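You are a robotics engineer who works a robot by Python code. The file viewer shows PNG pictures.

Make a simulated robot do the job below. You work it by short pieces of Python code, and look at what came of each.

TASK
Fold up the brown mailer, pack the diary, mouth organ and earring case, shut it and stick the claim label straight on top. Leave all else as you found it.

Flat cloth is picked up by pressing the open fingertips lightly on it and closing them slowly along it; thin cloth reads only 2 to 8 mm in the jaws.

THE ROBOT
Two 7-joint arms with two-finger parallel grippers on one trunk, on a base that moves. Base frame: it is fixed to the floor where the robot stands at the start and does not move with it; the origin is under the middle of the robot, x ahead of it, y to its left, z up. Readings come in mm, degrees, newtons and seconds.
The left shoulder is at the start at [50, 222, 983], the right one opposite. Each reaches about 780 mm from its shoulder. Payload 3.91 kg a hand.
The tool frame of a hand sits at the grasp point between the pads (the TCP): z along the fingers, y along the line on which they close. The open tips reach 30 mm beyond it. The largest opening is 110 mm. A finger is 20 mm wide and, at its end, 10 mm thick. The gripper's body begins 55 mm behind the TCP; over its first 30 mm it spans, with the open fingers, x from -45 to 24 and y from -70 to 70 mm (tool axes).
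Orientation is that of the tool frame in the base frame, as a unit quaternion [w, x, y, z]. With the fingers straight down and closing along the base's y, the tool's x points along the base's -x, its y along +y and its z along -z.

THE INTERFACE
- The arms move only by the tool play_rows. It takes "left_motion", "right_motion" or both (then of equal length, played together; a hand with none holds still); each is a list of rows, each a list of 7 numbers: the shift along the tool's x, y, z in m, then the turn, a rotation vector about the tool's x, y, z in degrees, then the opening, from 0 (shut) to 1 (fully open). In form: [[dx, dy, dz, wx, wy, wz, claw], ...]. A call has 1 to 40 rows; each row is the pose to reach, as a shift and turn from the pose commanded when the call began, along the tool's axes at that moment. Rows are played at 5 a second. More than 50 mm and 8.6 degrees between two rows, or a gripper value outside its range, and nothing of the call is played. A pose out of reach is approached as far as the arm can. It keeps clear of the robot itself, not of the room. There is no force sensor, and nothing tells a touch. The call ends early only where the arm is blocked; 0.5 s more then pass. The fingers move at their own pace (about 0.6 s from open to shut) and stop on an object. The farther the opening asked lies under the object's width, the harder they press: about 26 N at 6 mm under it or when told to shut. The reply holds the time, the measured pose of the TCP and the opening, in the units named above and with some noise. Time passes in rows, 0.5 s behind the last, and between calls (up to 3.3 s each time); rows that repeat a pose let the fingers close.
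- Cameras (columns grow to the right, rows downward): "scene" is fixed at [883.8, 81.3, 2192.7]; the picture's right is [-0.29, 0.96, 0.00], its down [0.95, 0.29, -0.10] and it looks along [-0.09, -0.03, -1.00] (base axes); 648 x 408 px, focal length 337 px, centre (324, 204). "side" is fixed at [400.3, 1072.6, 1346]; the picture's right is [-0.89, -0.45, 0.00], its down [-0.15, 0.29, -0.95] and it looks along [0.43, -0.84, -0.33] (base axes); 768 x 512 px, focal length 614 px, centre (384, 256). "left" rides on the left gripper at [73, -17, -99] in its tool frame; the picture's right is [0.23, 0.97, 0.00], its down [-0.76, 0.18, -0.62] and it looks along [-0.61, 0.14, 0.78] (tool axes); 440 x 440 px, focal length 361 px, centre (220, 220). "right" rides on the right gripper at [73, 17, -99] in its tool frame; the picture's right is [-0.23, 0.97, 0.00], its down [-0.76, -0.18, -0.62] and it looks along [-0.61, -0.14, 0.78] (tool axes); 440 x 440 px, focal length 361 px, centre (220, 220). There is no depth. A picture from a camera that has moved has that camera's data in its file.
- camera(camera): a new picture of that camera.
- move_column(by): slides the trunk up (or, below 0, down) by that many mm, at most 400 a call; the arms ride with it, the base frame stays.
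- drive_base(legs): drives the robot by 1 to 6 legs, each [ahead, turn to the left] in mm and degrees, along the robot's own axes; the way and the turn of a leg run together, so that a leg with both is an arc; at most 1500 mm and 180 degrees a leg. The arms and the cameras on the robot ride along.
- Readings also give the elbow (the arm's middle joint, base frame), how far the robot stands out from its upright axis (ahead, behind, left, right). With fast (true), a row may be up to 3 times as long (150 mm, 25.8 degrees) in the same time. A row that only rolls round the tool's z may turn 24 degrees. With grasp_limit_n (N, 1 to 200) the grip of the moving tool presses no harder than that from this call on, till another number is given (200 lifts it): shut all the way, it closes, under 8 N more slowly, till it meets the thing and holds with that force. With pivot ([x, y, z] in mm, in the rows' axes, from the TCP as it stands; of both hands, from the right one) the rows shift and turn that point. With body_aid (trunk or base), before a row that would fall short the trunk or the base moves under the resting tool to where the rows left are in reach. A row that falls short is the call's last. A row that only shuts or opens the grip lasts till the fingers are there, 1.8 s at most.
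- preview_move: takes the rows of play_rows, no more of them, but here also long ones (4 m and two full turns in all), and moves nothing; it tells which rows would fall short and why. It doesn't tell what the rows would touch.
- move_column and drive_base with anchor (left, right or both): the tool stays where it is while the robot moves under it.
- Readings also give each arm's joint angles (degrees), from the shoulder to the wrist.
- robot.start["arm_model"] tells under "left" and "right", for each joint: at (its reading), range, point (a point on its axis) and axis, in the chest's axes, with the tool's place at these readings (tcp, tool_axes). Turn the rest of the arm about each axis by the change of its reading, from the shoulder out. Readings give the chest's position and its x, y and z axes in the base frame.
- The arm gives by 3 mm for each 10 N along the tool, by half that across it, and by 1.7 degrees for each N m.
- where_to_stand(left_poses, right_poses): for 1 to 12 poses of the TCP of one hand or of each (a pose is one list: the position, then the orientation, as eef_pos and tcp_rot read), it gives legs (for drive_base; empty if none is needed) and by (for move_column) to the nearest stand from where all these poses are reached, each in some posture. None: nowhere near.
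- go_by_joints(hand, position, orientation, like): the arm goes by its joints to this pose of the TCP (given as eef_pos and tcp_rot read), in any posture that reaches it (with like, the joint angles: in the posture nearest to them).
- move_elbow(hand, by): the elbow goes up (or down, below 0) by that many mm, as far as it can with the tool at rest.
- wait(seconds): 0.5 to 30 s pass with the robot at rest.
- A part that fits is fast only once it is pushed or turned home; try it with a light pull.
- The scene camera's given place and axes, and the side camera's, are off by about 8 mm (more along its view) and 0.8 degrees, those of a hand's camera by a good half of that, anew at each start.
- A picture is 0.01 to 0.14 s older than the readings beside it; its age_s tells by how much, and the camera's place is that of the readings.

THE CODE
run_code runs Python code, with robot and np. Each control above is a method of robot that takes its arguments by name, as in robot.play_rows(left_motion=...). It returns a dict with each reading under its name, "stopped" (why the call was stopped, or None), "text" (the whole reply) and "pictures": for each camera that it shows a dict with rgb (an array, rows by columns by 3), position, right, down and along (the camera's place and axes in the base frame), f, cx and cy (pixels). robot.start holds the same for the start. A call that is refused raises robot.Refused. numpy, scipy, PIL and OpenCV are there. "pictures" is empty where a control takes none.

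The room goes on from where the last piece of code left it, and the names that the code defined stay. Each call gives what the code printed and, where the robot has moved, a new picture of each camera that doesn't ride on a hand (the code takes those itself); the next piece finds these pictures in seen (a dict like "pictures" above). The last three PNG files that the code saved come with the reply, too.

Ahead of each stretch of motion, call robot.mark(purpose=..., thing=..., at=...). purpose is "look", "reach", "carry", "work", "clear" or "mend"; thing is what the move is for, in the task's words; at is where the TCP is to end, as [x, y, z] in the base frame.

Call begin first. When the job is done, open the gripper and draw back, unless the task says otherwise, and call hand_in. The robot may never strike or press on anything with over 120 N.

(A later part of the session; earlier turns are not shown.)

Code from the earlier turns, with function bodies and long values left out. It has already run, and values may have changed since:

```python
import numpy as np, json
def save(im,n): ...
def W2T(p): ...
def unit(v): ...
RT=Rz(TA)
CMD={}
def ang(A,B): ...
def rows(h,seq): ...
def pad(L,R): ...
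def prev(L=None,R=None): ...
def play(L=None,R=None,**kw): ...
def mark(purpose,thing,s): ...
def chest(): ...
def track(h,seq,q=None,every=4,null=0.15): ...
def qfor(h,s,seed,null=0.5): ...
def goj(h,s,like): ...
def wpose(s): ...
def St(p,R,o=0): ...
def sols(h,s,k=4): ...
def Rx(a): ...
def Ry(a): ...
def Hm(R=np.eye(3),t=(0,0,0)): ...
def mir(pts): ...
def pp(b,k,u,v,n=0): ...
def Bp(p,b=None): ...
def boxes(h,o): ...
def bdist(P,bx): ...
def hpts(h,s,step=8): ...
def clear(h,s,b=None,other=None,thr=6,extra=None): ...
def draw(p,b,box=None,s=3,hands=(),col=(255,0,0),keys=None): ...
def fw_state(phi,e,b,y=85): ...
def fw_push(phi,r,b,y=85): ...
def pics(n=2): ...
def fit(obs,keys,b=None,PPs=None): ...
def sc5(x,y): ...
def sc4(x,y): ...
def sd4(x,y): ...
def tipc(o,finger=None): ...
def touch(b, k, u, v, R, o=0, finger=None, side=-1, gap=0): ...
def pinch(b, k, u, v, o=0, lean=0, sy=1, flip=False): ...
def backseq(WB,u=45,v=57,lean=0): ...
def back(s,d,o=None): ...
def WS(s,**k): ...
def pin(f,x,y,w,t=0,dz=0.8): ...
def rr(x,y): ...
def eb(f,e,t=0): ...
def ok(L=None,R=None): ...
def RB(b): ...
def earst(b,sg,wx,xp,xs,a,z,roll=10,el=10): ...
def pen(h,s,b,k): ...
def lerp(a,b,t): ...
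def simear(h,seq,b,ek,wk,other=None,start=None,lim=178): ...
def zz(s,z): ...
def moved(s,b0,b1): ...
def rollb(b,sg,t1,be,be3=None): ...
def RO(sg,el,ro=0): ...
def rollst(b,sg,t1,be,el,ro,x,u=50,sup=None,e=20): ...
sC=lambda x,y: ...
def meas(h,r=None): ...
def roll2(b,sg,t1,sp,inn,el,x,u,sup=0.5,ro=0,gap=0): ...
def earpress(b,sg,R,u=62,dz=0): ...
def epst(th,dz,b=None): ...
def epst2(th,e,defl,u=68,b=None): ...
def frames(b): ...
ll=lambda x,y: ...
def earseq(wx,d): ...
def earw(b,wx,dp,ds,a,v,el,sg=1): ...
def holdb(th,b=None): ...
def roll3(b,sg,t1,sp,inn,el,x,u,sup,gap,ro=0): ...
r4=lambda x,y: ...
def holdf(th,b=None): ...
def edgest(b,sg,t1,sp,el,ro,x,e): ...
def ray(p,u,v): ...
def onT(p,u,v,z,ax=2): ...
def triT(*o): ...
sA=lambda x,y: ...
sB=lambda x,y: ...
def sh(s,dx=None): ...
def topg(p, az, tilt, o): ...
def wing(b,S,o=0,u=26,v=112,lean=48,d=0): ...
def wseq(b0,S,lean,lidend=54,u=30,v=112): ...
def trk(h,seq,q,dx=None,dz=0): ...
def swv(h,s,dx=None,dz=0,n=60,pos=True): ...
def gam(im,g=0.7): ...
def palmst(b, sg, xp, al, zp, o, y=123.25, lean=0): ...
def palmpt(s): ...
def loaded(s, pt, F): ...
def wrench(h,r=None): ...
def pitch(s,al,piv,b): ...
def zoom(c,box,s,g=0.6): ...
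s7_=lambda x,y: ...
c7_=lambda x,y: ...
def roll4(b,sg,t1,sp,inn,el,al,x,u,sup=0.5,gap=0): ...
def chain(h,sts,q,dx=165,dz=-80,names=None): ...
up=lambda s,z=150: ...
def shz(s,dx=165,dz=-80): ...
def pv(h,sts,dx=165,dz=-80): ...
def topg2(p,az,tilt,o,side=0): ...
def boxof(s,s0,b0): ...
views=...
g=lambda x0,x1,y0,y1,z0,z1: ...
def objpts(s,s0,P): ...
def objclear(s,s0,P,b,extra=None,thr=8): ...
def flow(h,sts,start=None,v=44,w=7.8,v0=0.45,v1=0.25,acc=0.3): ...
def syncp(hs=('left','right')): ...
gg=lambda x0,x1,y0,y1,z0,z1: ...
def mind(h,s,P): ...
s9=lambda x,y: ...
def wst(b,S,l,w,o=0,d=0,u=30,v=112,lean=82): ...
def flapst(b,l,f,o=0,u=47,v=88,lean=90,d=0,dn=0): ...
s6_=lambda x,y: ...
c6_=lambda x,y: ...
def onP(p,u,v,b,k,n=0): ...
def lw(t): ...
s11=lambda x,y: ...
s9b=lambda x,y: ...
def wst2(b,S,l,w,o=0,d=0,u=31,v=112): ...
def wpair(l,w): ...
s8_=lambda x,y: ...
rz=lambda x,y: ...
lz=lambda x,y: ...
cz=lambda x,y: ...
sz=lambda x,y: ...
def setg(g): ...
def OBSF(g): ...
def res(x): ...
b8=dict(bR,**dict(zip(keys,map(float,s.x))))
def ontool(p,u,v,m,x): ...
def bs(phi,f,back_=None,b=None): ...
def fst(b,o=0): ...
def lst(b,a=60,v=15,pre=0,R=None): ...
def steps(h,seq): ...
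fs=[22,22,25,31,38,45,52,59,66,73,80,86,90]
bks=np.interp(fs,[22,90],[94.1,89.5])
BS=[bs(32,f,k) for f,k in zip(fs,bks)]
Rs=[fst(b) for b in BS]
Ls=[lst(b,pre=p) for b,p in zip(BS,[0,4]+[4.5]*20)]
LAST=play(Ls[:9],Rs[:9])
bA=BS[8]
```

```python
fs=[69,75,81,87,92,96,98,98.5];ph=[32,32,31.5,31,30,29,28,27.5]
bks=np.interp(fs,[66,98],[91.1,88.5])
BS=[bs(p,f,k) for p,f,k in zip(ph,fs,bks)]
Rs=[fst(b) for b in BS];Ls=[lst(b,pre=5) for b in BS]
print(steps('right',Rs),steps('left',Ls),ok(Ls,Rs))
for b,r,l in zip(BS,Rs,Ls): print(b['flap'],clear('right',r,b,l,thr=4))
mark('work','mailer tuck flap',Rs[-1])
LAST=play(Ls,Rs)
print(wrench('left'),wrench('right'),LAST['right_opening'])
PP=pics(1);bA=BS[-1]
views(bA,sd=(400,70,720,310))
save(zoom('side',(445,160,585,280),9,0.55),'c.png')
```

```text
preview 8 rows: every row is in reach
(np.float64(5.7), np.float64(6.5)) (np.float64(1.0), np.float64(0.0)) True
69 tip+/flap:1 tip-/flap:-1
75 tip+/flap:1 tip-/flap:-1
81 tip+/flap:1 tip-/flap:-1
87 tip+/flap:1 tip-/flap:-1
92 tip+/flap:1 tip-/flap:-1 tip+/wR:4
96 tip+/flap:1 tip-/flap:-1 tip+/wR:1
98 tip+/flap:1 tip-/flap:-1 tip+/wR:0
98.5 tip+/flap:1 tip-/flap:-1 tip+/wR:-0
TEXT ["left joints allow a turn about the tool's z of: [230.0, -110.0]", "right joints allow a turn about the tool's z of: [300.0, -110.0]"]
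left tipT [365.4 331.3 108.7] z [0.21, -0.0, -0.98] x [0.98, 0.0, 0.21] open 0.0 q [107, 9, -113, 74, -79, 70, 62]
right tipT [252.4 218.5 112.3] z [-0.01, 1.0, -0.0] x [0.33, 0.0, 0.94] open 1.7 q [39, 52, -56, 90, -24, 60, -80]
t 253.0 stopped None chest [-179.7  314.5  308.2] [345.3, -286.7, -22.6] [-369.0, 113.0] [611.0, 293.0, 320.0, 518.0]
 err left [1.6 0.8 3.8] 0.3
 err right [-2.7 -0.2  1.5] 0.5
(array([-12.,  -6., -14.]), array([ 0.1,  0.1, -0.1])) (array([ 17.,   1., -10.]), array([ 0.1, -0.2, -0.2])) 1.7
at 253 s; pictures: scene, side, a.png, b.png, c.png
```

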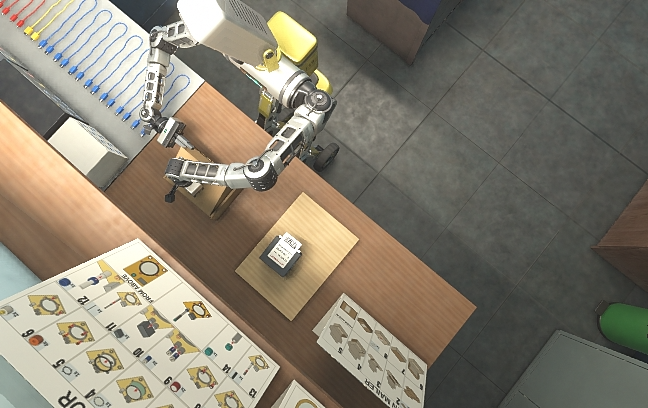

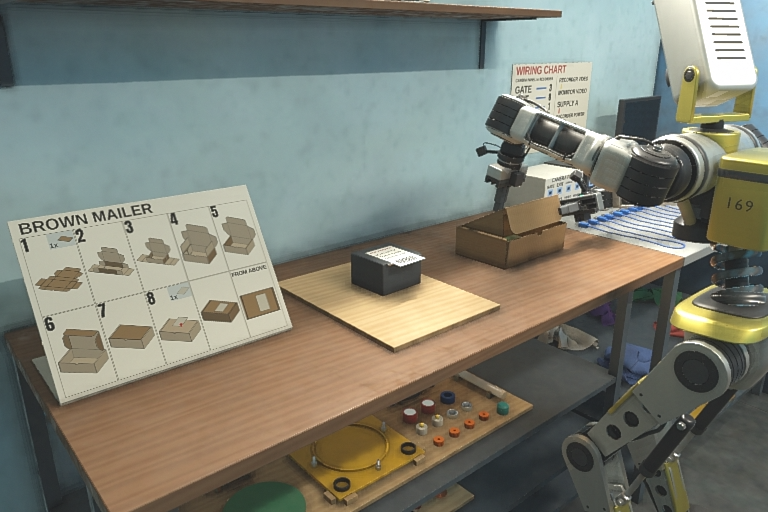

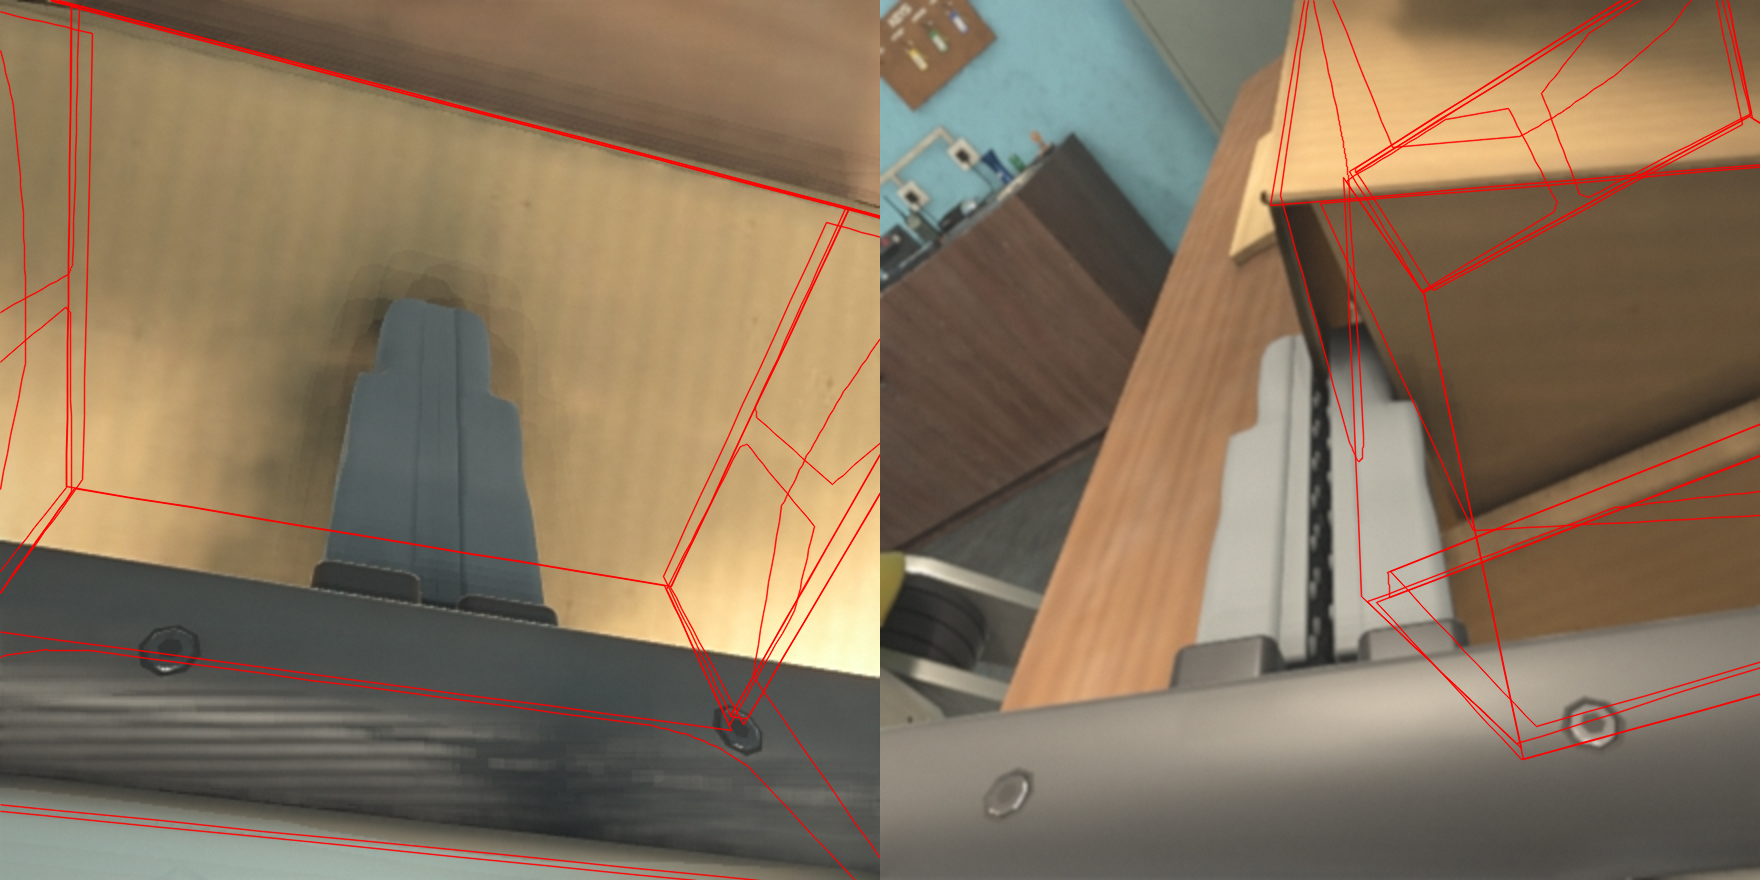

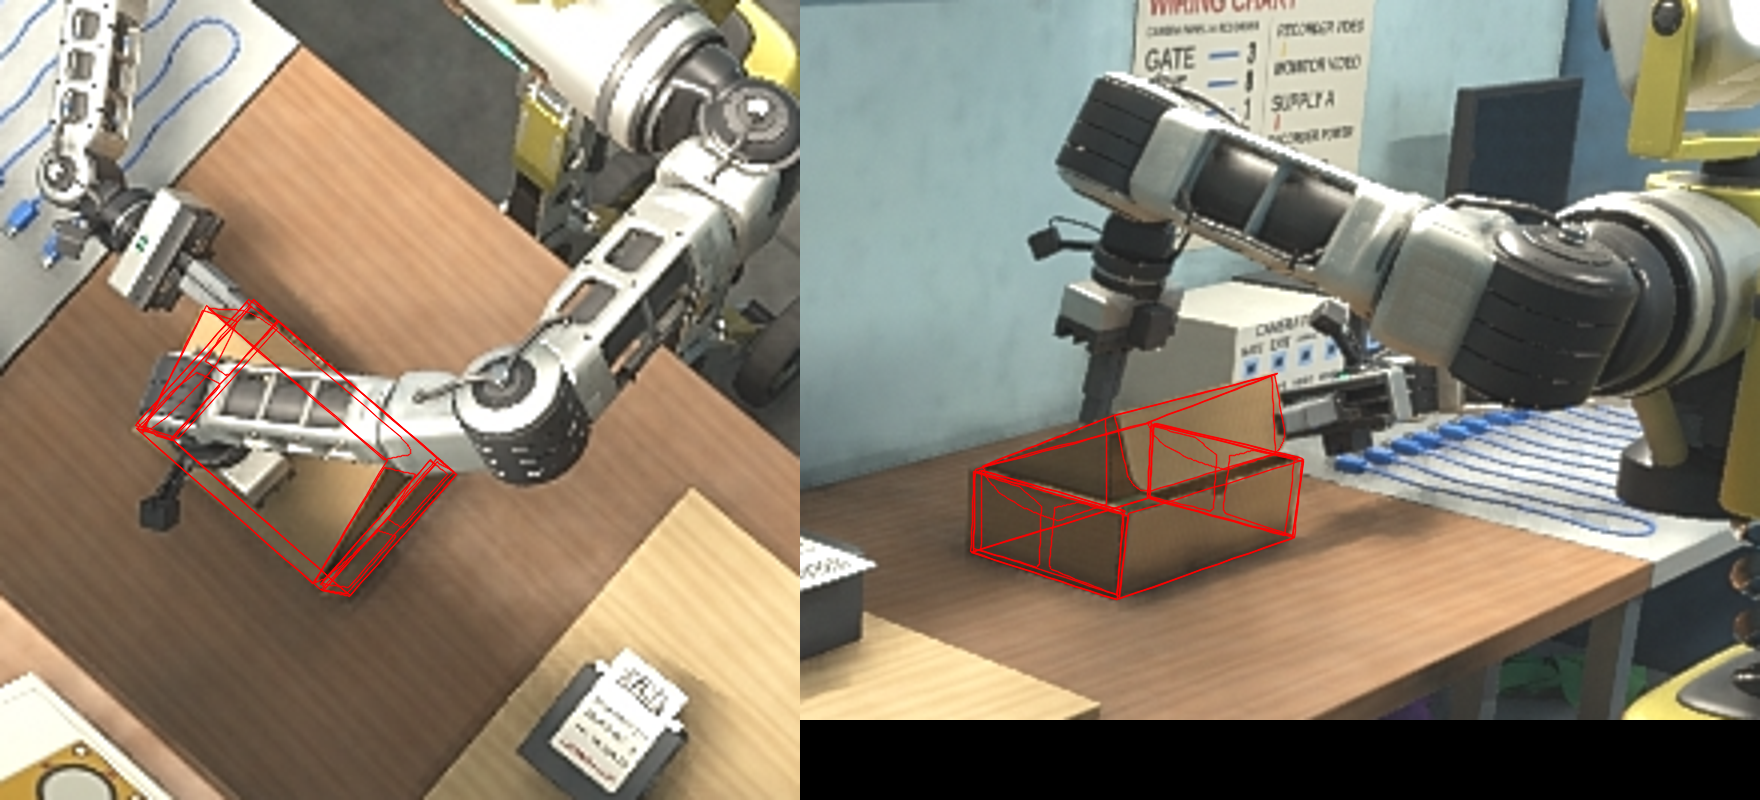

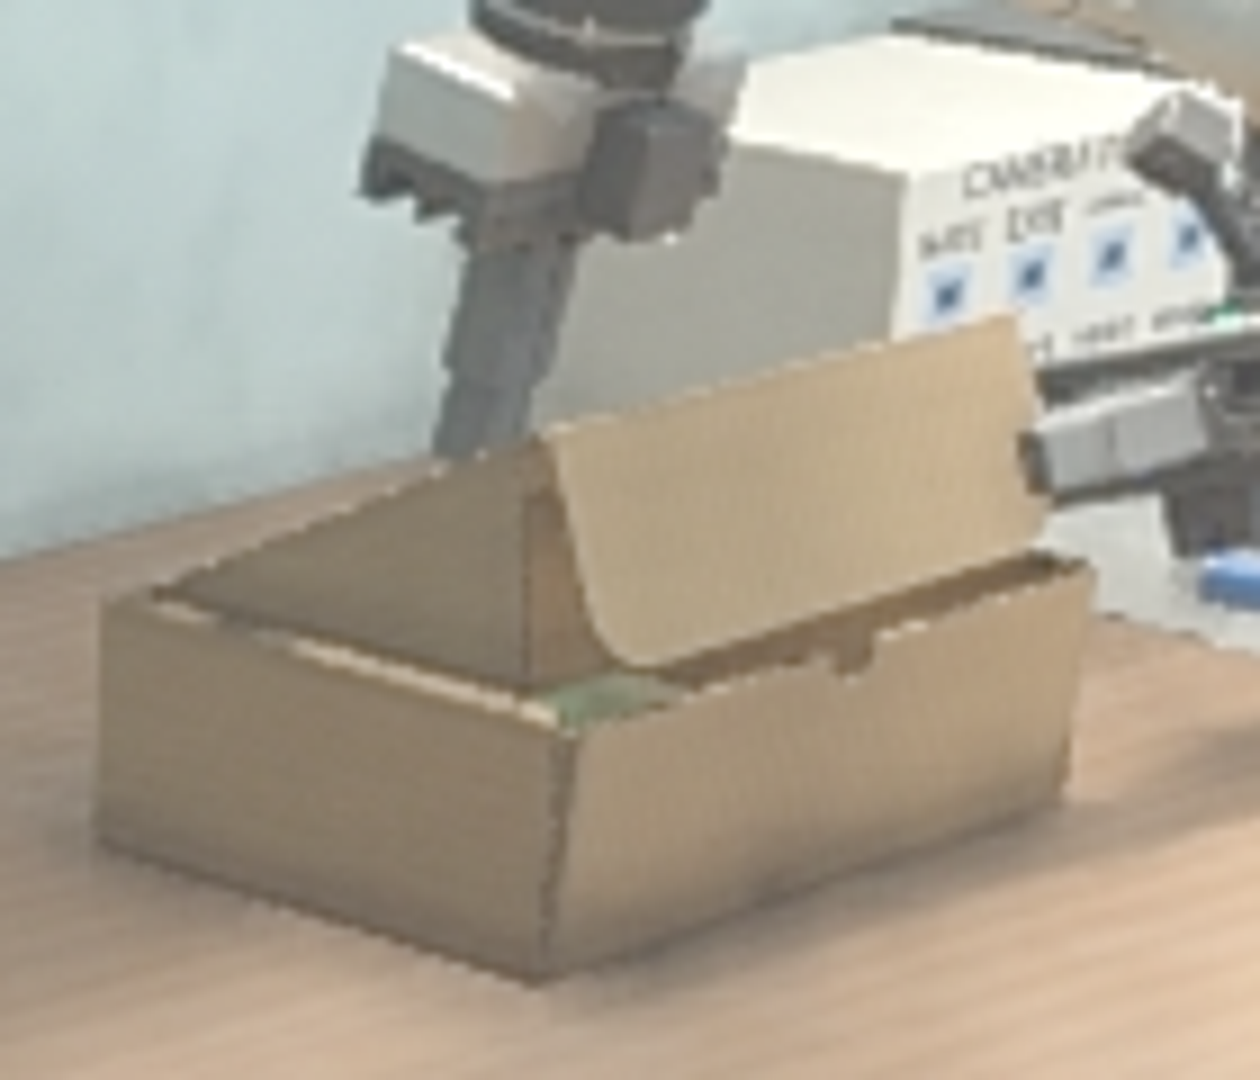

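```python
PP=pics(3)
print(W2T(PP['scene']['position']),W2T(PP['side']['position']),W2T(PP['right']['position']))
save(zoom('right',(150,60,330,330),5,0.55),'a.png')
save(zoom('scene',(165,125,250,225),12,0.7),'b.png')
save(zoom('side',(490,190,575,260),14,0.55),'c.png')
```

```text
[ 176.1  856.9 1370.9] [-658.1 1596.   528.1] [296.3  96.5 182.6]
at 253 s; pictures: a.png, b.png, c.png
```

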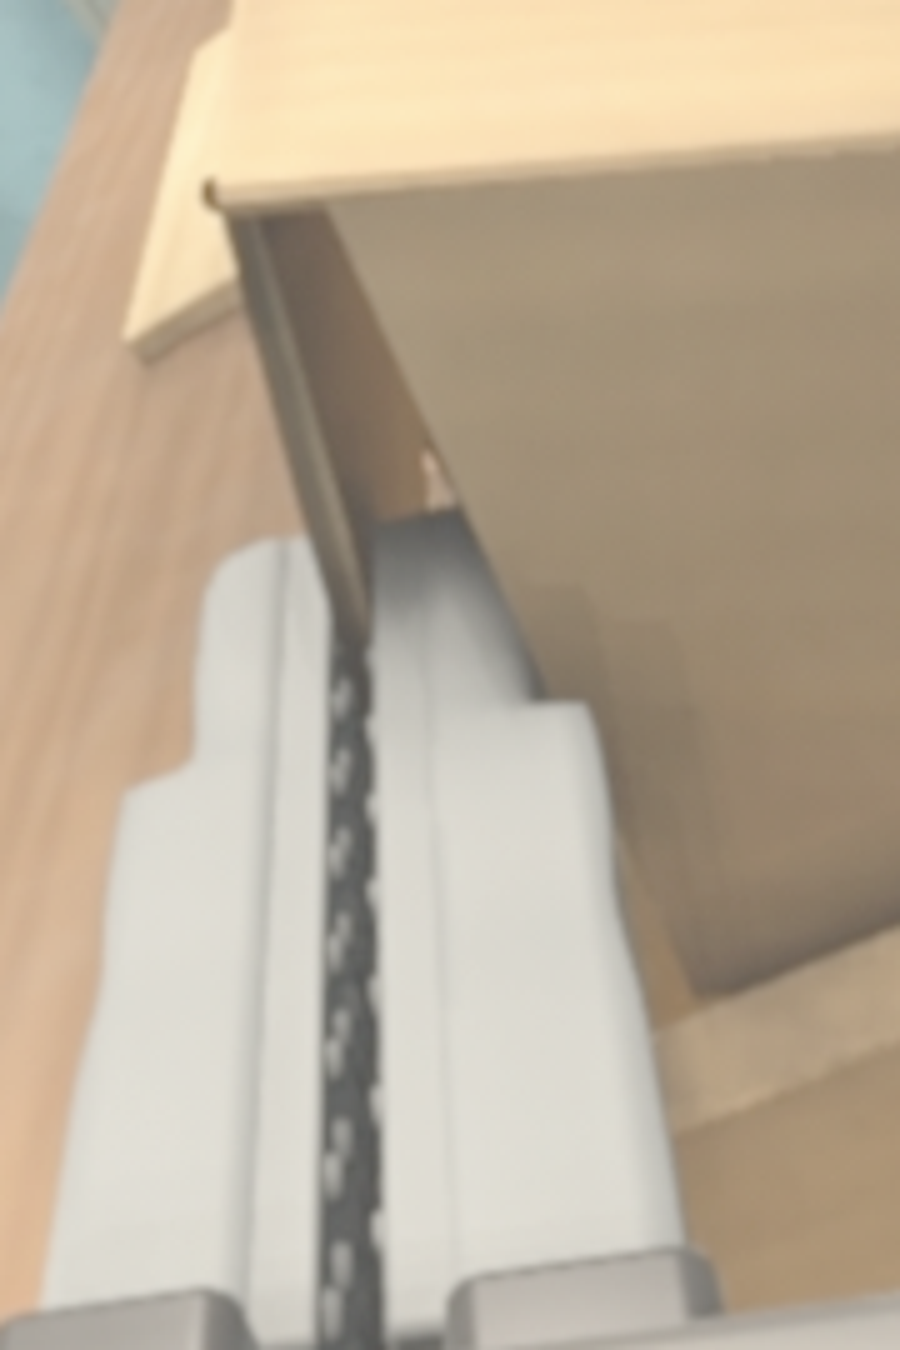

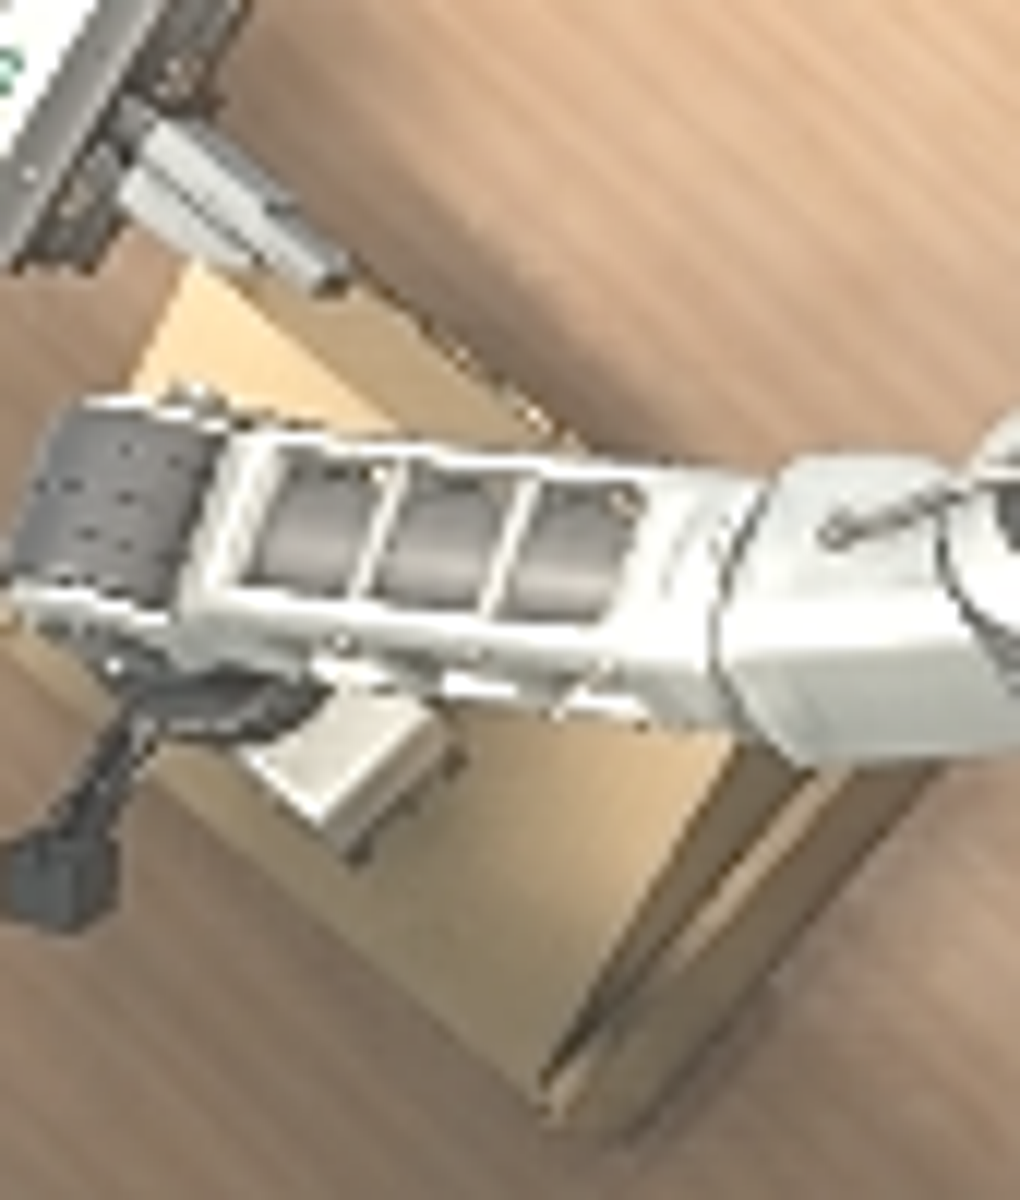

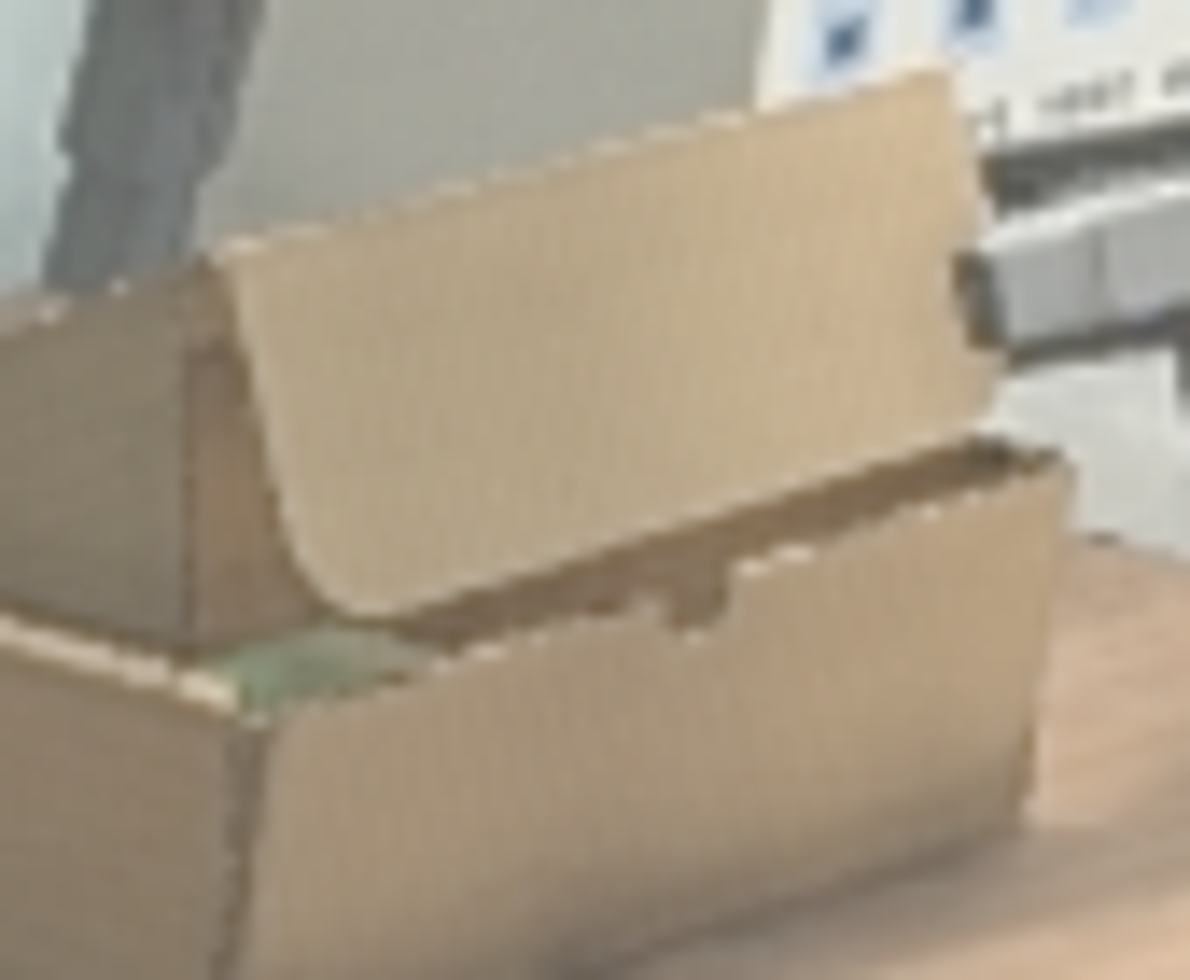

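```python
def prof(p,z,yr,xr,bin_=1.0,ax=0):
    H,Wd=p['rgb'].shape[:2];uu,vv=np.meshgrid(np.arange(Wd),np.arange(H))
    d=(np.array(p['along'])[None,None]+((uu+0.5-p['cx'])/p['f'])[...,None]*np.array(p['right'])+((vv+0.5-p['cy'])/p['f'])[...,None]*np.array(p['down']))@RT
    c=W2T(p['position']);t=(z-c[2])/d[...,2];P=c+t[...,None]*d
    m=(P[...,1-ax]>yr[0])&(P[...,1-ax]<yr[1])&(P[...,ax]>xr[0])&(P[...,ax]<xr[1])&(t>0)
    x=P[...,ax][m];rgb=p['rgb'][m].astype(float);o=np.argsort(x);return x[o],rgb[o]
x,c=prof(PP['scene'],82,(235,300),(222,256))
for a in np.arange(222,256,1.):
    m=(x>=a)&(x<a+1)
    if m.any(): print(a,c[m].mean(0).round(0),m.sum(),c[m][:,1].astype(int))
```

```text
222.0 [113.  90.  70.] 4 [90 90 94 87]
223.0 [110.  88.  69.] 5 [90 87 89 85 87]
224.0 [105.  83.  65.] 3 [85 83 82]
225.0 [104.  82.  64.] 4 [83 81 86 80]
226.0 [100.  79.  61.] 5 [82 79 81 76 76]
227.0 [98. 78. 60.] 3 [79 75 80]
228.0 [100.  79.  62.] 5 [77 76 83 76 82]
229.0 [98. 77. 61.] 4 [77 76 77 78]
230.0 [98. 78. 60.] 2 [78 78]
231.0 [98. 78. 60.] 6 [77 86 71 81 76 75]
232.0 [96. 76. 59.] 4 [76 77 77 74]
233.0 [93. 74. 55.] 3 [75 73 73]
234.0 [94. 74. 55.] 5 [80 71 69 73 75]
235.0 [92. 72. 54.] 3 [72 72 73]
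236.0 [93. 74. 52.] 4 [75 70 79 70]
237.0 [92. 71. 49.] 5 [74 85 71 56 67]
238.0 [111.  91.  69.] 3 [140  77  55]
239.0 [162. 140. 116.] 4 [111 141  87 223]
240.0 [142. 119.  94.] 5 [ 98 170 146  77 104]
241.0 [104.  86.  60.] 2 [82 89]
242.0 [112.  89.  61.] 5 [130  53  89  78  97]
243.0 [117.  94.  67.] 5 [ 74 105  72 120 100]
244.0 [144. 123.  92.] 2 [124 122]
245.0 [154. 130.  97.] 6 [125 111 134 130 129 149]
246.0 [153. 129. 100.] 3 [103 144 141]
247.0 [165. 139. 104.] 4 [140 137 144 135]
248.0 [158. 133. 101.] 5 [145 126 142 115 137]
249.0 [195. 176. 150.] 3 [255 139 134]
250.0 [161. 134.  98.] 4 [136 135 137 127]
251.0 [181. 159. 132.] 5 [137 136 134 255 134]
252.0 [164. 135.  96.] 2 [135 135]
253.0 [155. 129.  95.] 5 [134 137 132 135 108]
254.0 [182. 163. 137.] 5 [133 255 136 154 135]
255.0 [166. 136.  98.] 2 [138 135]
at 253 s; pictures: none, as the robot has not moved
```

```python
BS=[bs(p,98.5,88.3) for p in (26.5,24.7,23,21.8,21.4)]
Rs=[fst(b) for b in BS];Ls=[lst(b,pre=5) for b in BS]
for s in Rs: s['p']=s['p']+[0.5,0,0]
print(steps('right',Rs),steps('left',Ls),ok(Ls,Rs))
mark('work','mailer tuck flap',Rs[-1])
LAST=play(Ls,Rs)
print(wrench('left'),wrench('right'),LAST['right_opening'])
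PP=pics(2);bA=dict(BS[-1],x=b8['x']+2)
views(bA,sd=(400,70,720,310))
save(zoom('side',(445,160,585,280),9,0.55),'c.png')
```

```text
preview 5 rows: every row is in reach
(np.float64(4.9), np.float64(1.8)) (np.float64(1.9), np.float64(0.0)) True
TEXT ["left joints allow a turn about the tool's z of: [230.0, -110.0]", "right joints allow a turn about the tool's z of: [300.0, -100.0]"]
left tipT [362.3 329.7 103.7] z [0.21, -0.01, -0.98] x [0.98, 0.01, 0.21] open 0.0 q [106, 9, -113, 74, -80, 69, 63]
right tipT [251.4 218.1  96.5] z [-0.01, 1.0, -0.0] x [0.22, 0.0, 0.98] open 1.7 q [37, 50, -54, 88, -26, 61, -88]
t 254.3 stopped None chest [-179.7  314.4  308.2] [345.3, -286.8, -22.6] [-369.0, 113.0] [609.0, 293.0, 320.0, 513.0]
 err left [ 1.  -0.8  4.5] 0.6
 err right [-2.  -0.5  2.1] 0.4
(array([ -9.,   4., -16.]), array([ 0.3,  0.1, -0.2])) (array([ 12.,   2., -14.]), array([ 0. ,  0.1, -0.2])) 1.7
at 254 s; pictures: scene, side, a.png, b.png, c.png
```

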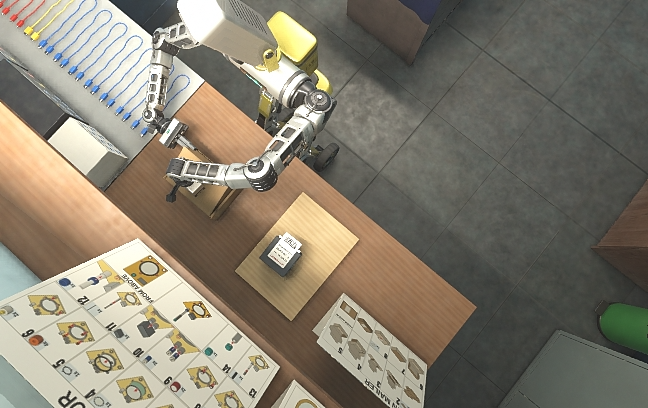

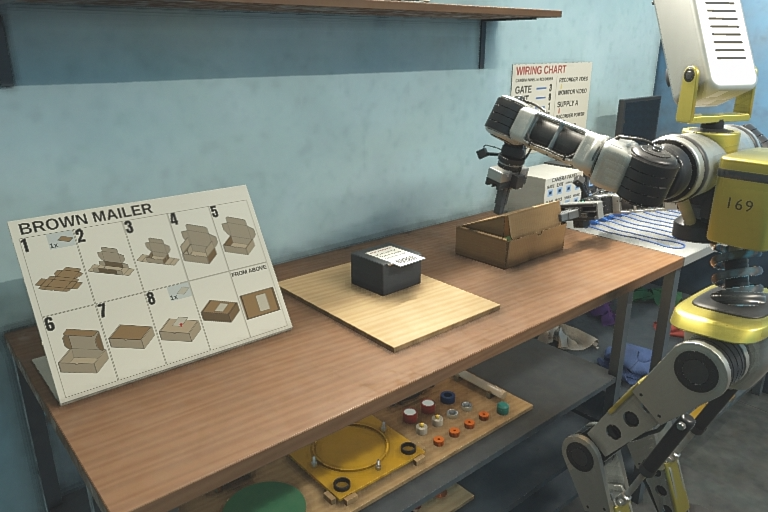

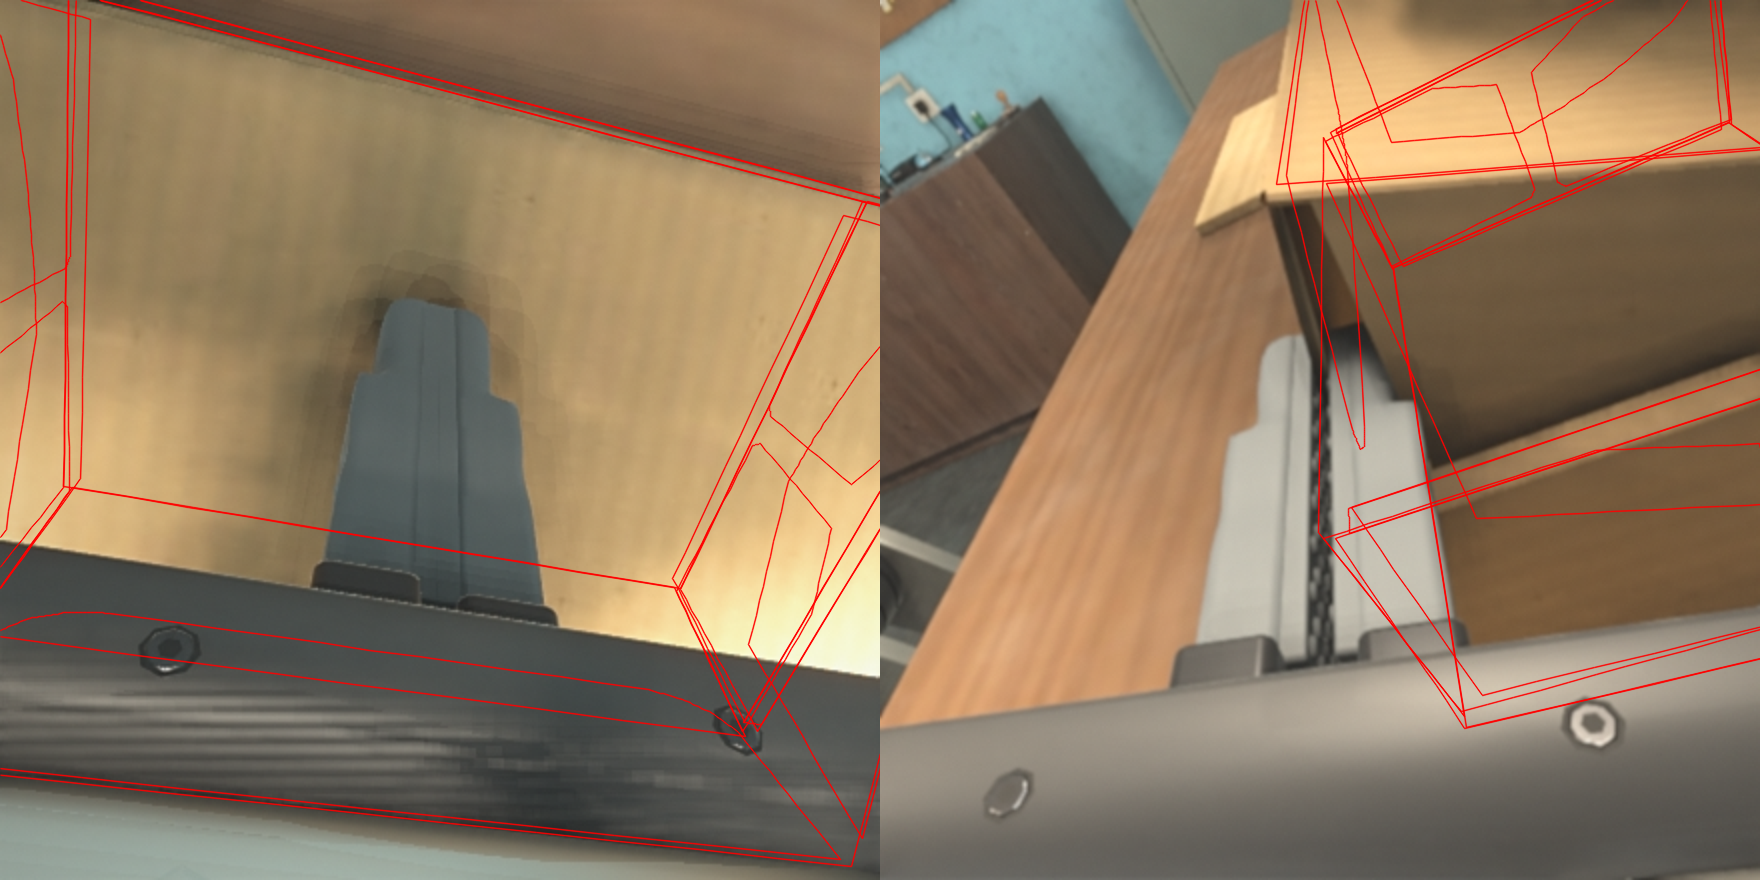

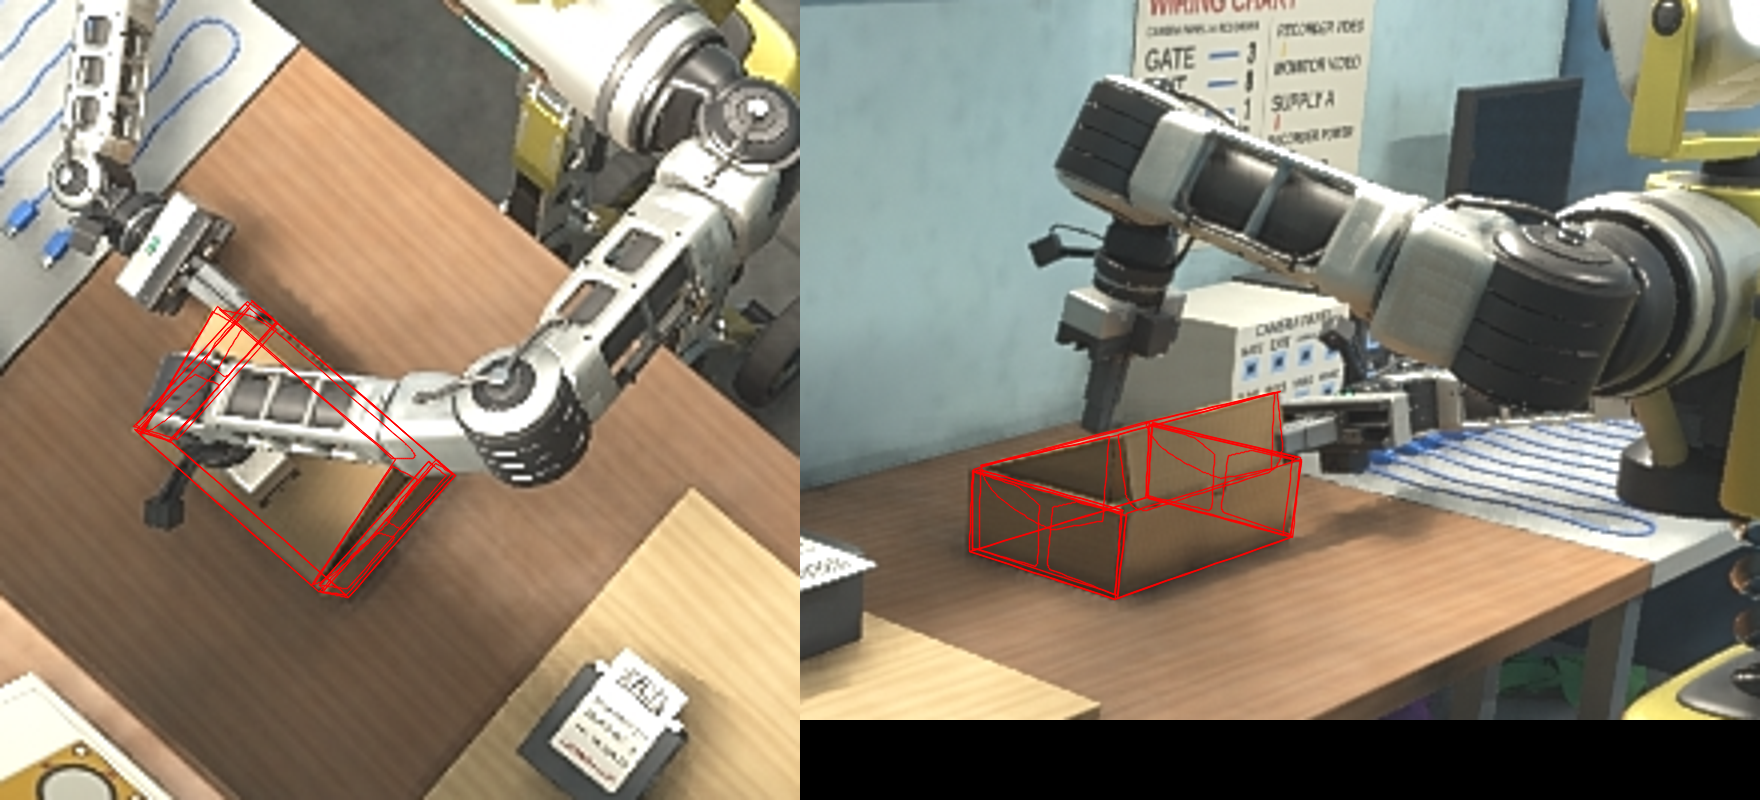

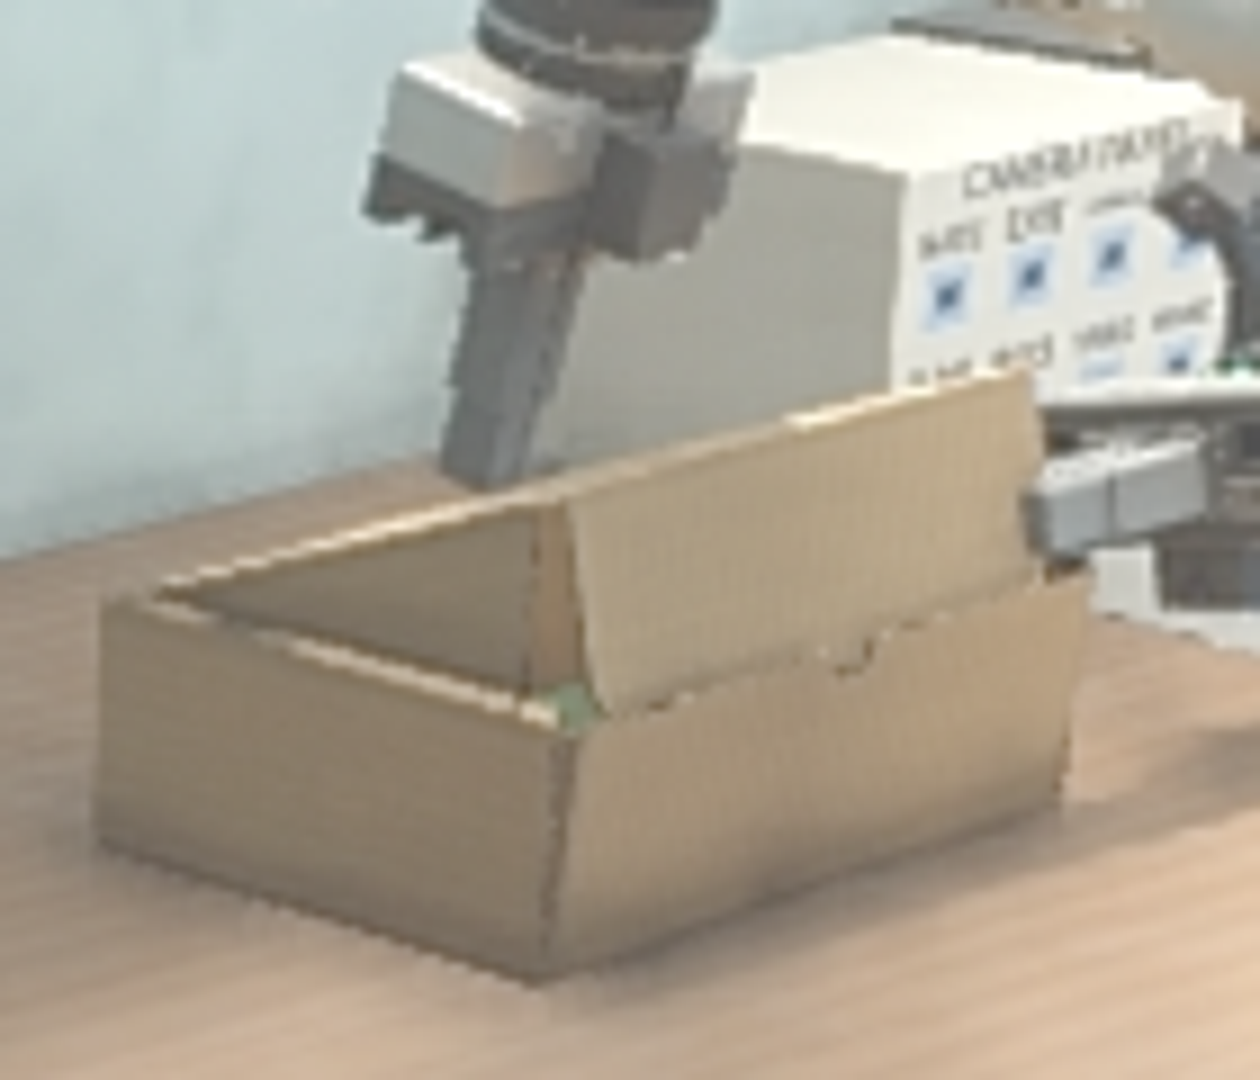

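```python
r0=CMD['right'];l0=CMD['left']
def sh(s,d,o=None): return St(s['p']+np.array(d,float),s['R'],s['o'] if o is None else o)
Rs=[sh(r0,(-3.5,0,1.5),7),sh(r0,(-6.5,0,2.5),11),sh(r0,(-6.5,-3,2.5),11),sh(r0,(-6.5,-14,3),11),sh(r0,(-6.5,-32,4),11),sh(r0,(-8,-52,8),11),sh(r0,(-10,-62,12),11)]
Ls=[sh(l0,(0,0,-0.7)),sh(l0,(0,0,-1))]+[sh(l0,(0,0,-1))]*5
print(ok(Ls,Rs))
mark('clear','mailer tuck flap',Rs[-1])
LAST=play(Ls,Rs)
print(wrench('left'),wrench('right'),LAST['right_opening'])
PP=pics(2)
views(bA,sd=(400,70,720,310))
save(zoom('side',(445,160,585,280),9,0.55),'c.png')
```

```text
preview 7 rows: every row is in reach
True
TEXT ["left joints allow a turn about the tool's z of: [230.0, -110.0]", "right joints allow a turn about the tool's z of: [300.0, -110.0]"]
left tipT [362.2 330.9 102.3] z [0.21, -0.0, -0.98] x [0.98, 0.0, 0.21] open 0.0 q [106, 9, -113, 74, -79, 69, 63]
right tipT [242.4 157.7 107.5] z [-0.01, 1.0, 0.0] x [0.23, -0.0, 0.97] open 10.9 q [34, 58, -50, 87, -22, 69, -90]
t 256.2 stopped None chest [-179.6  314.5  308.2] [345.3, -286.8, -22.6] [-369.0, 113.0] [609.0, 293.0, 320.0, 534.0]
 err left [0.8 0.4 4.1] 0.4
 err right [-1.   1.1  1.2] 0.4
(array([ -8.,  -3., -15.]), array([ 0.2,  0.1, -0.1])) (array([ 6., -4., -7.]), array([-0.2, -0.1, -0.2])) 10.9
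at 256 s; pictures: scene, side, a.png, b.png, c.png
```

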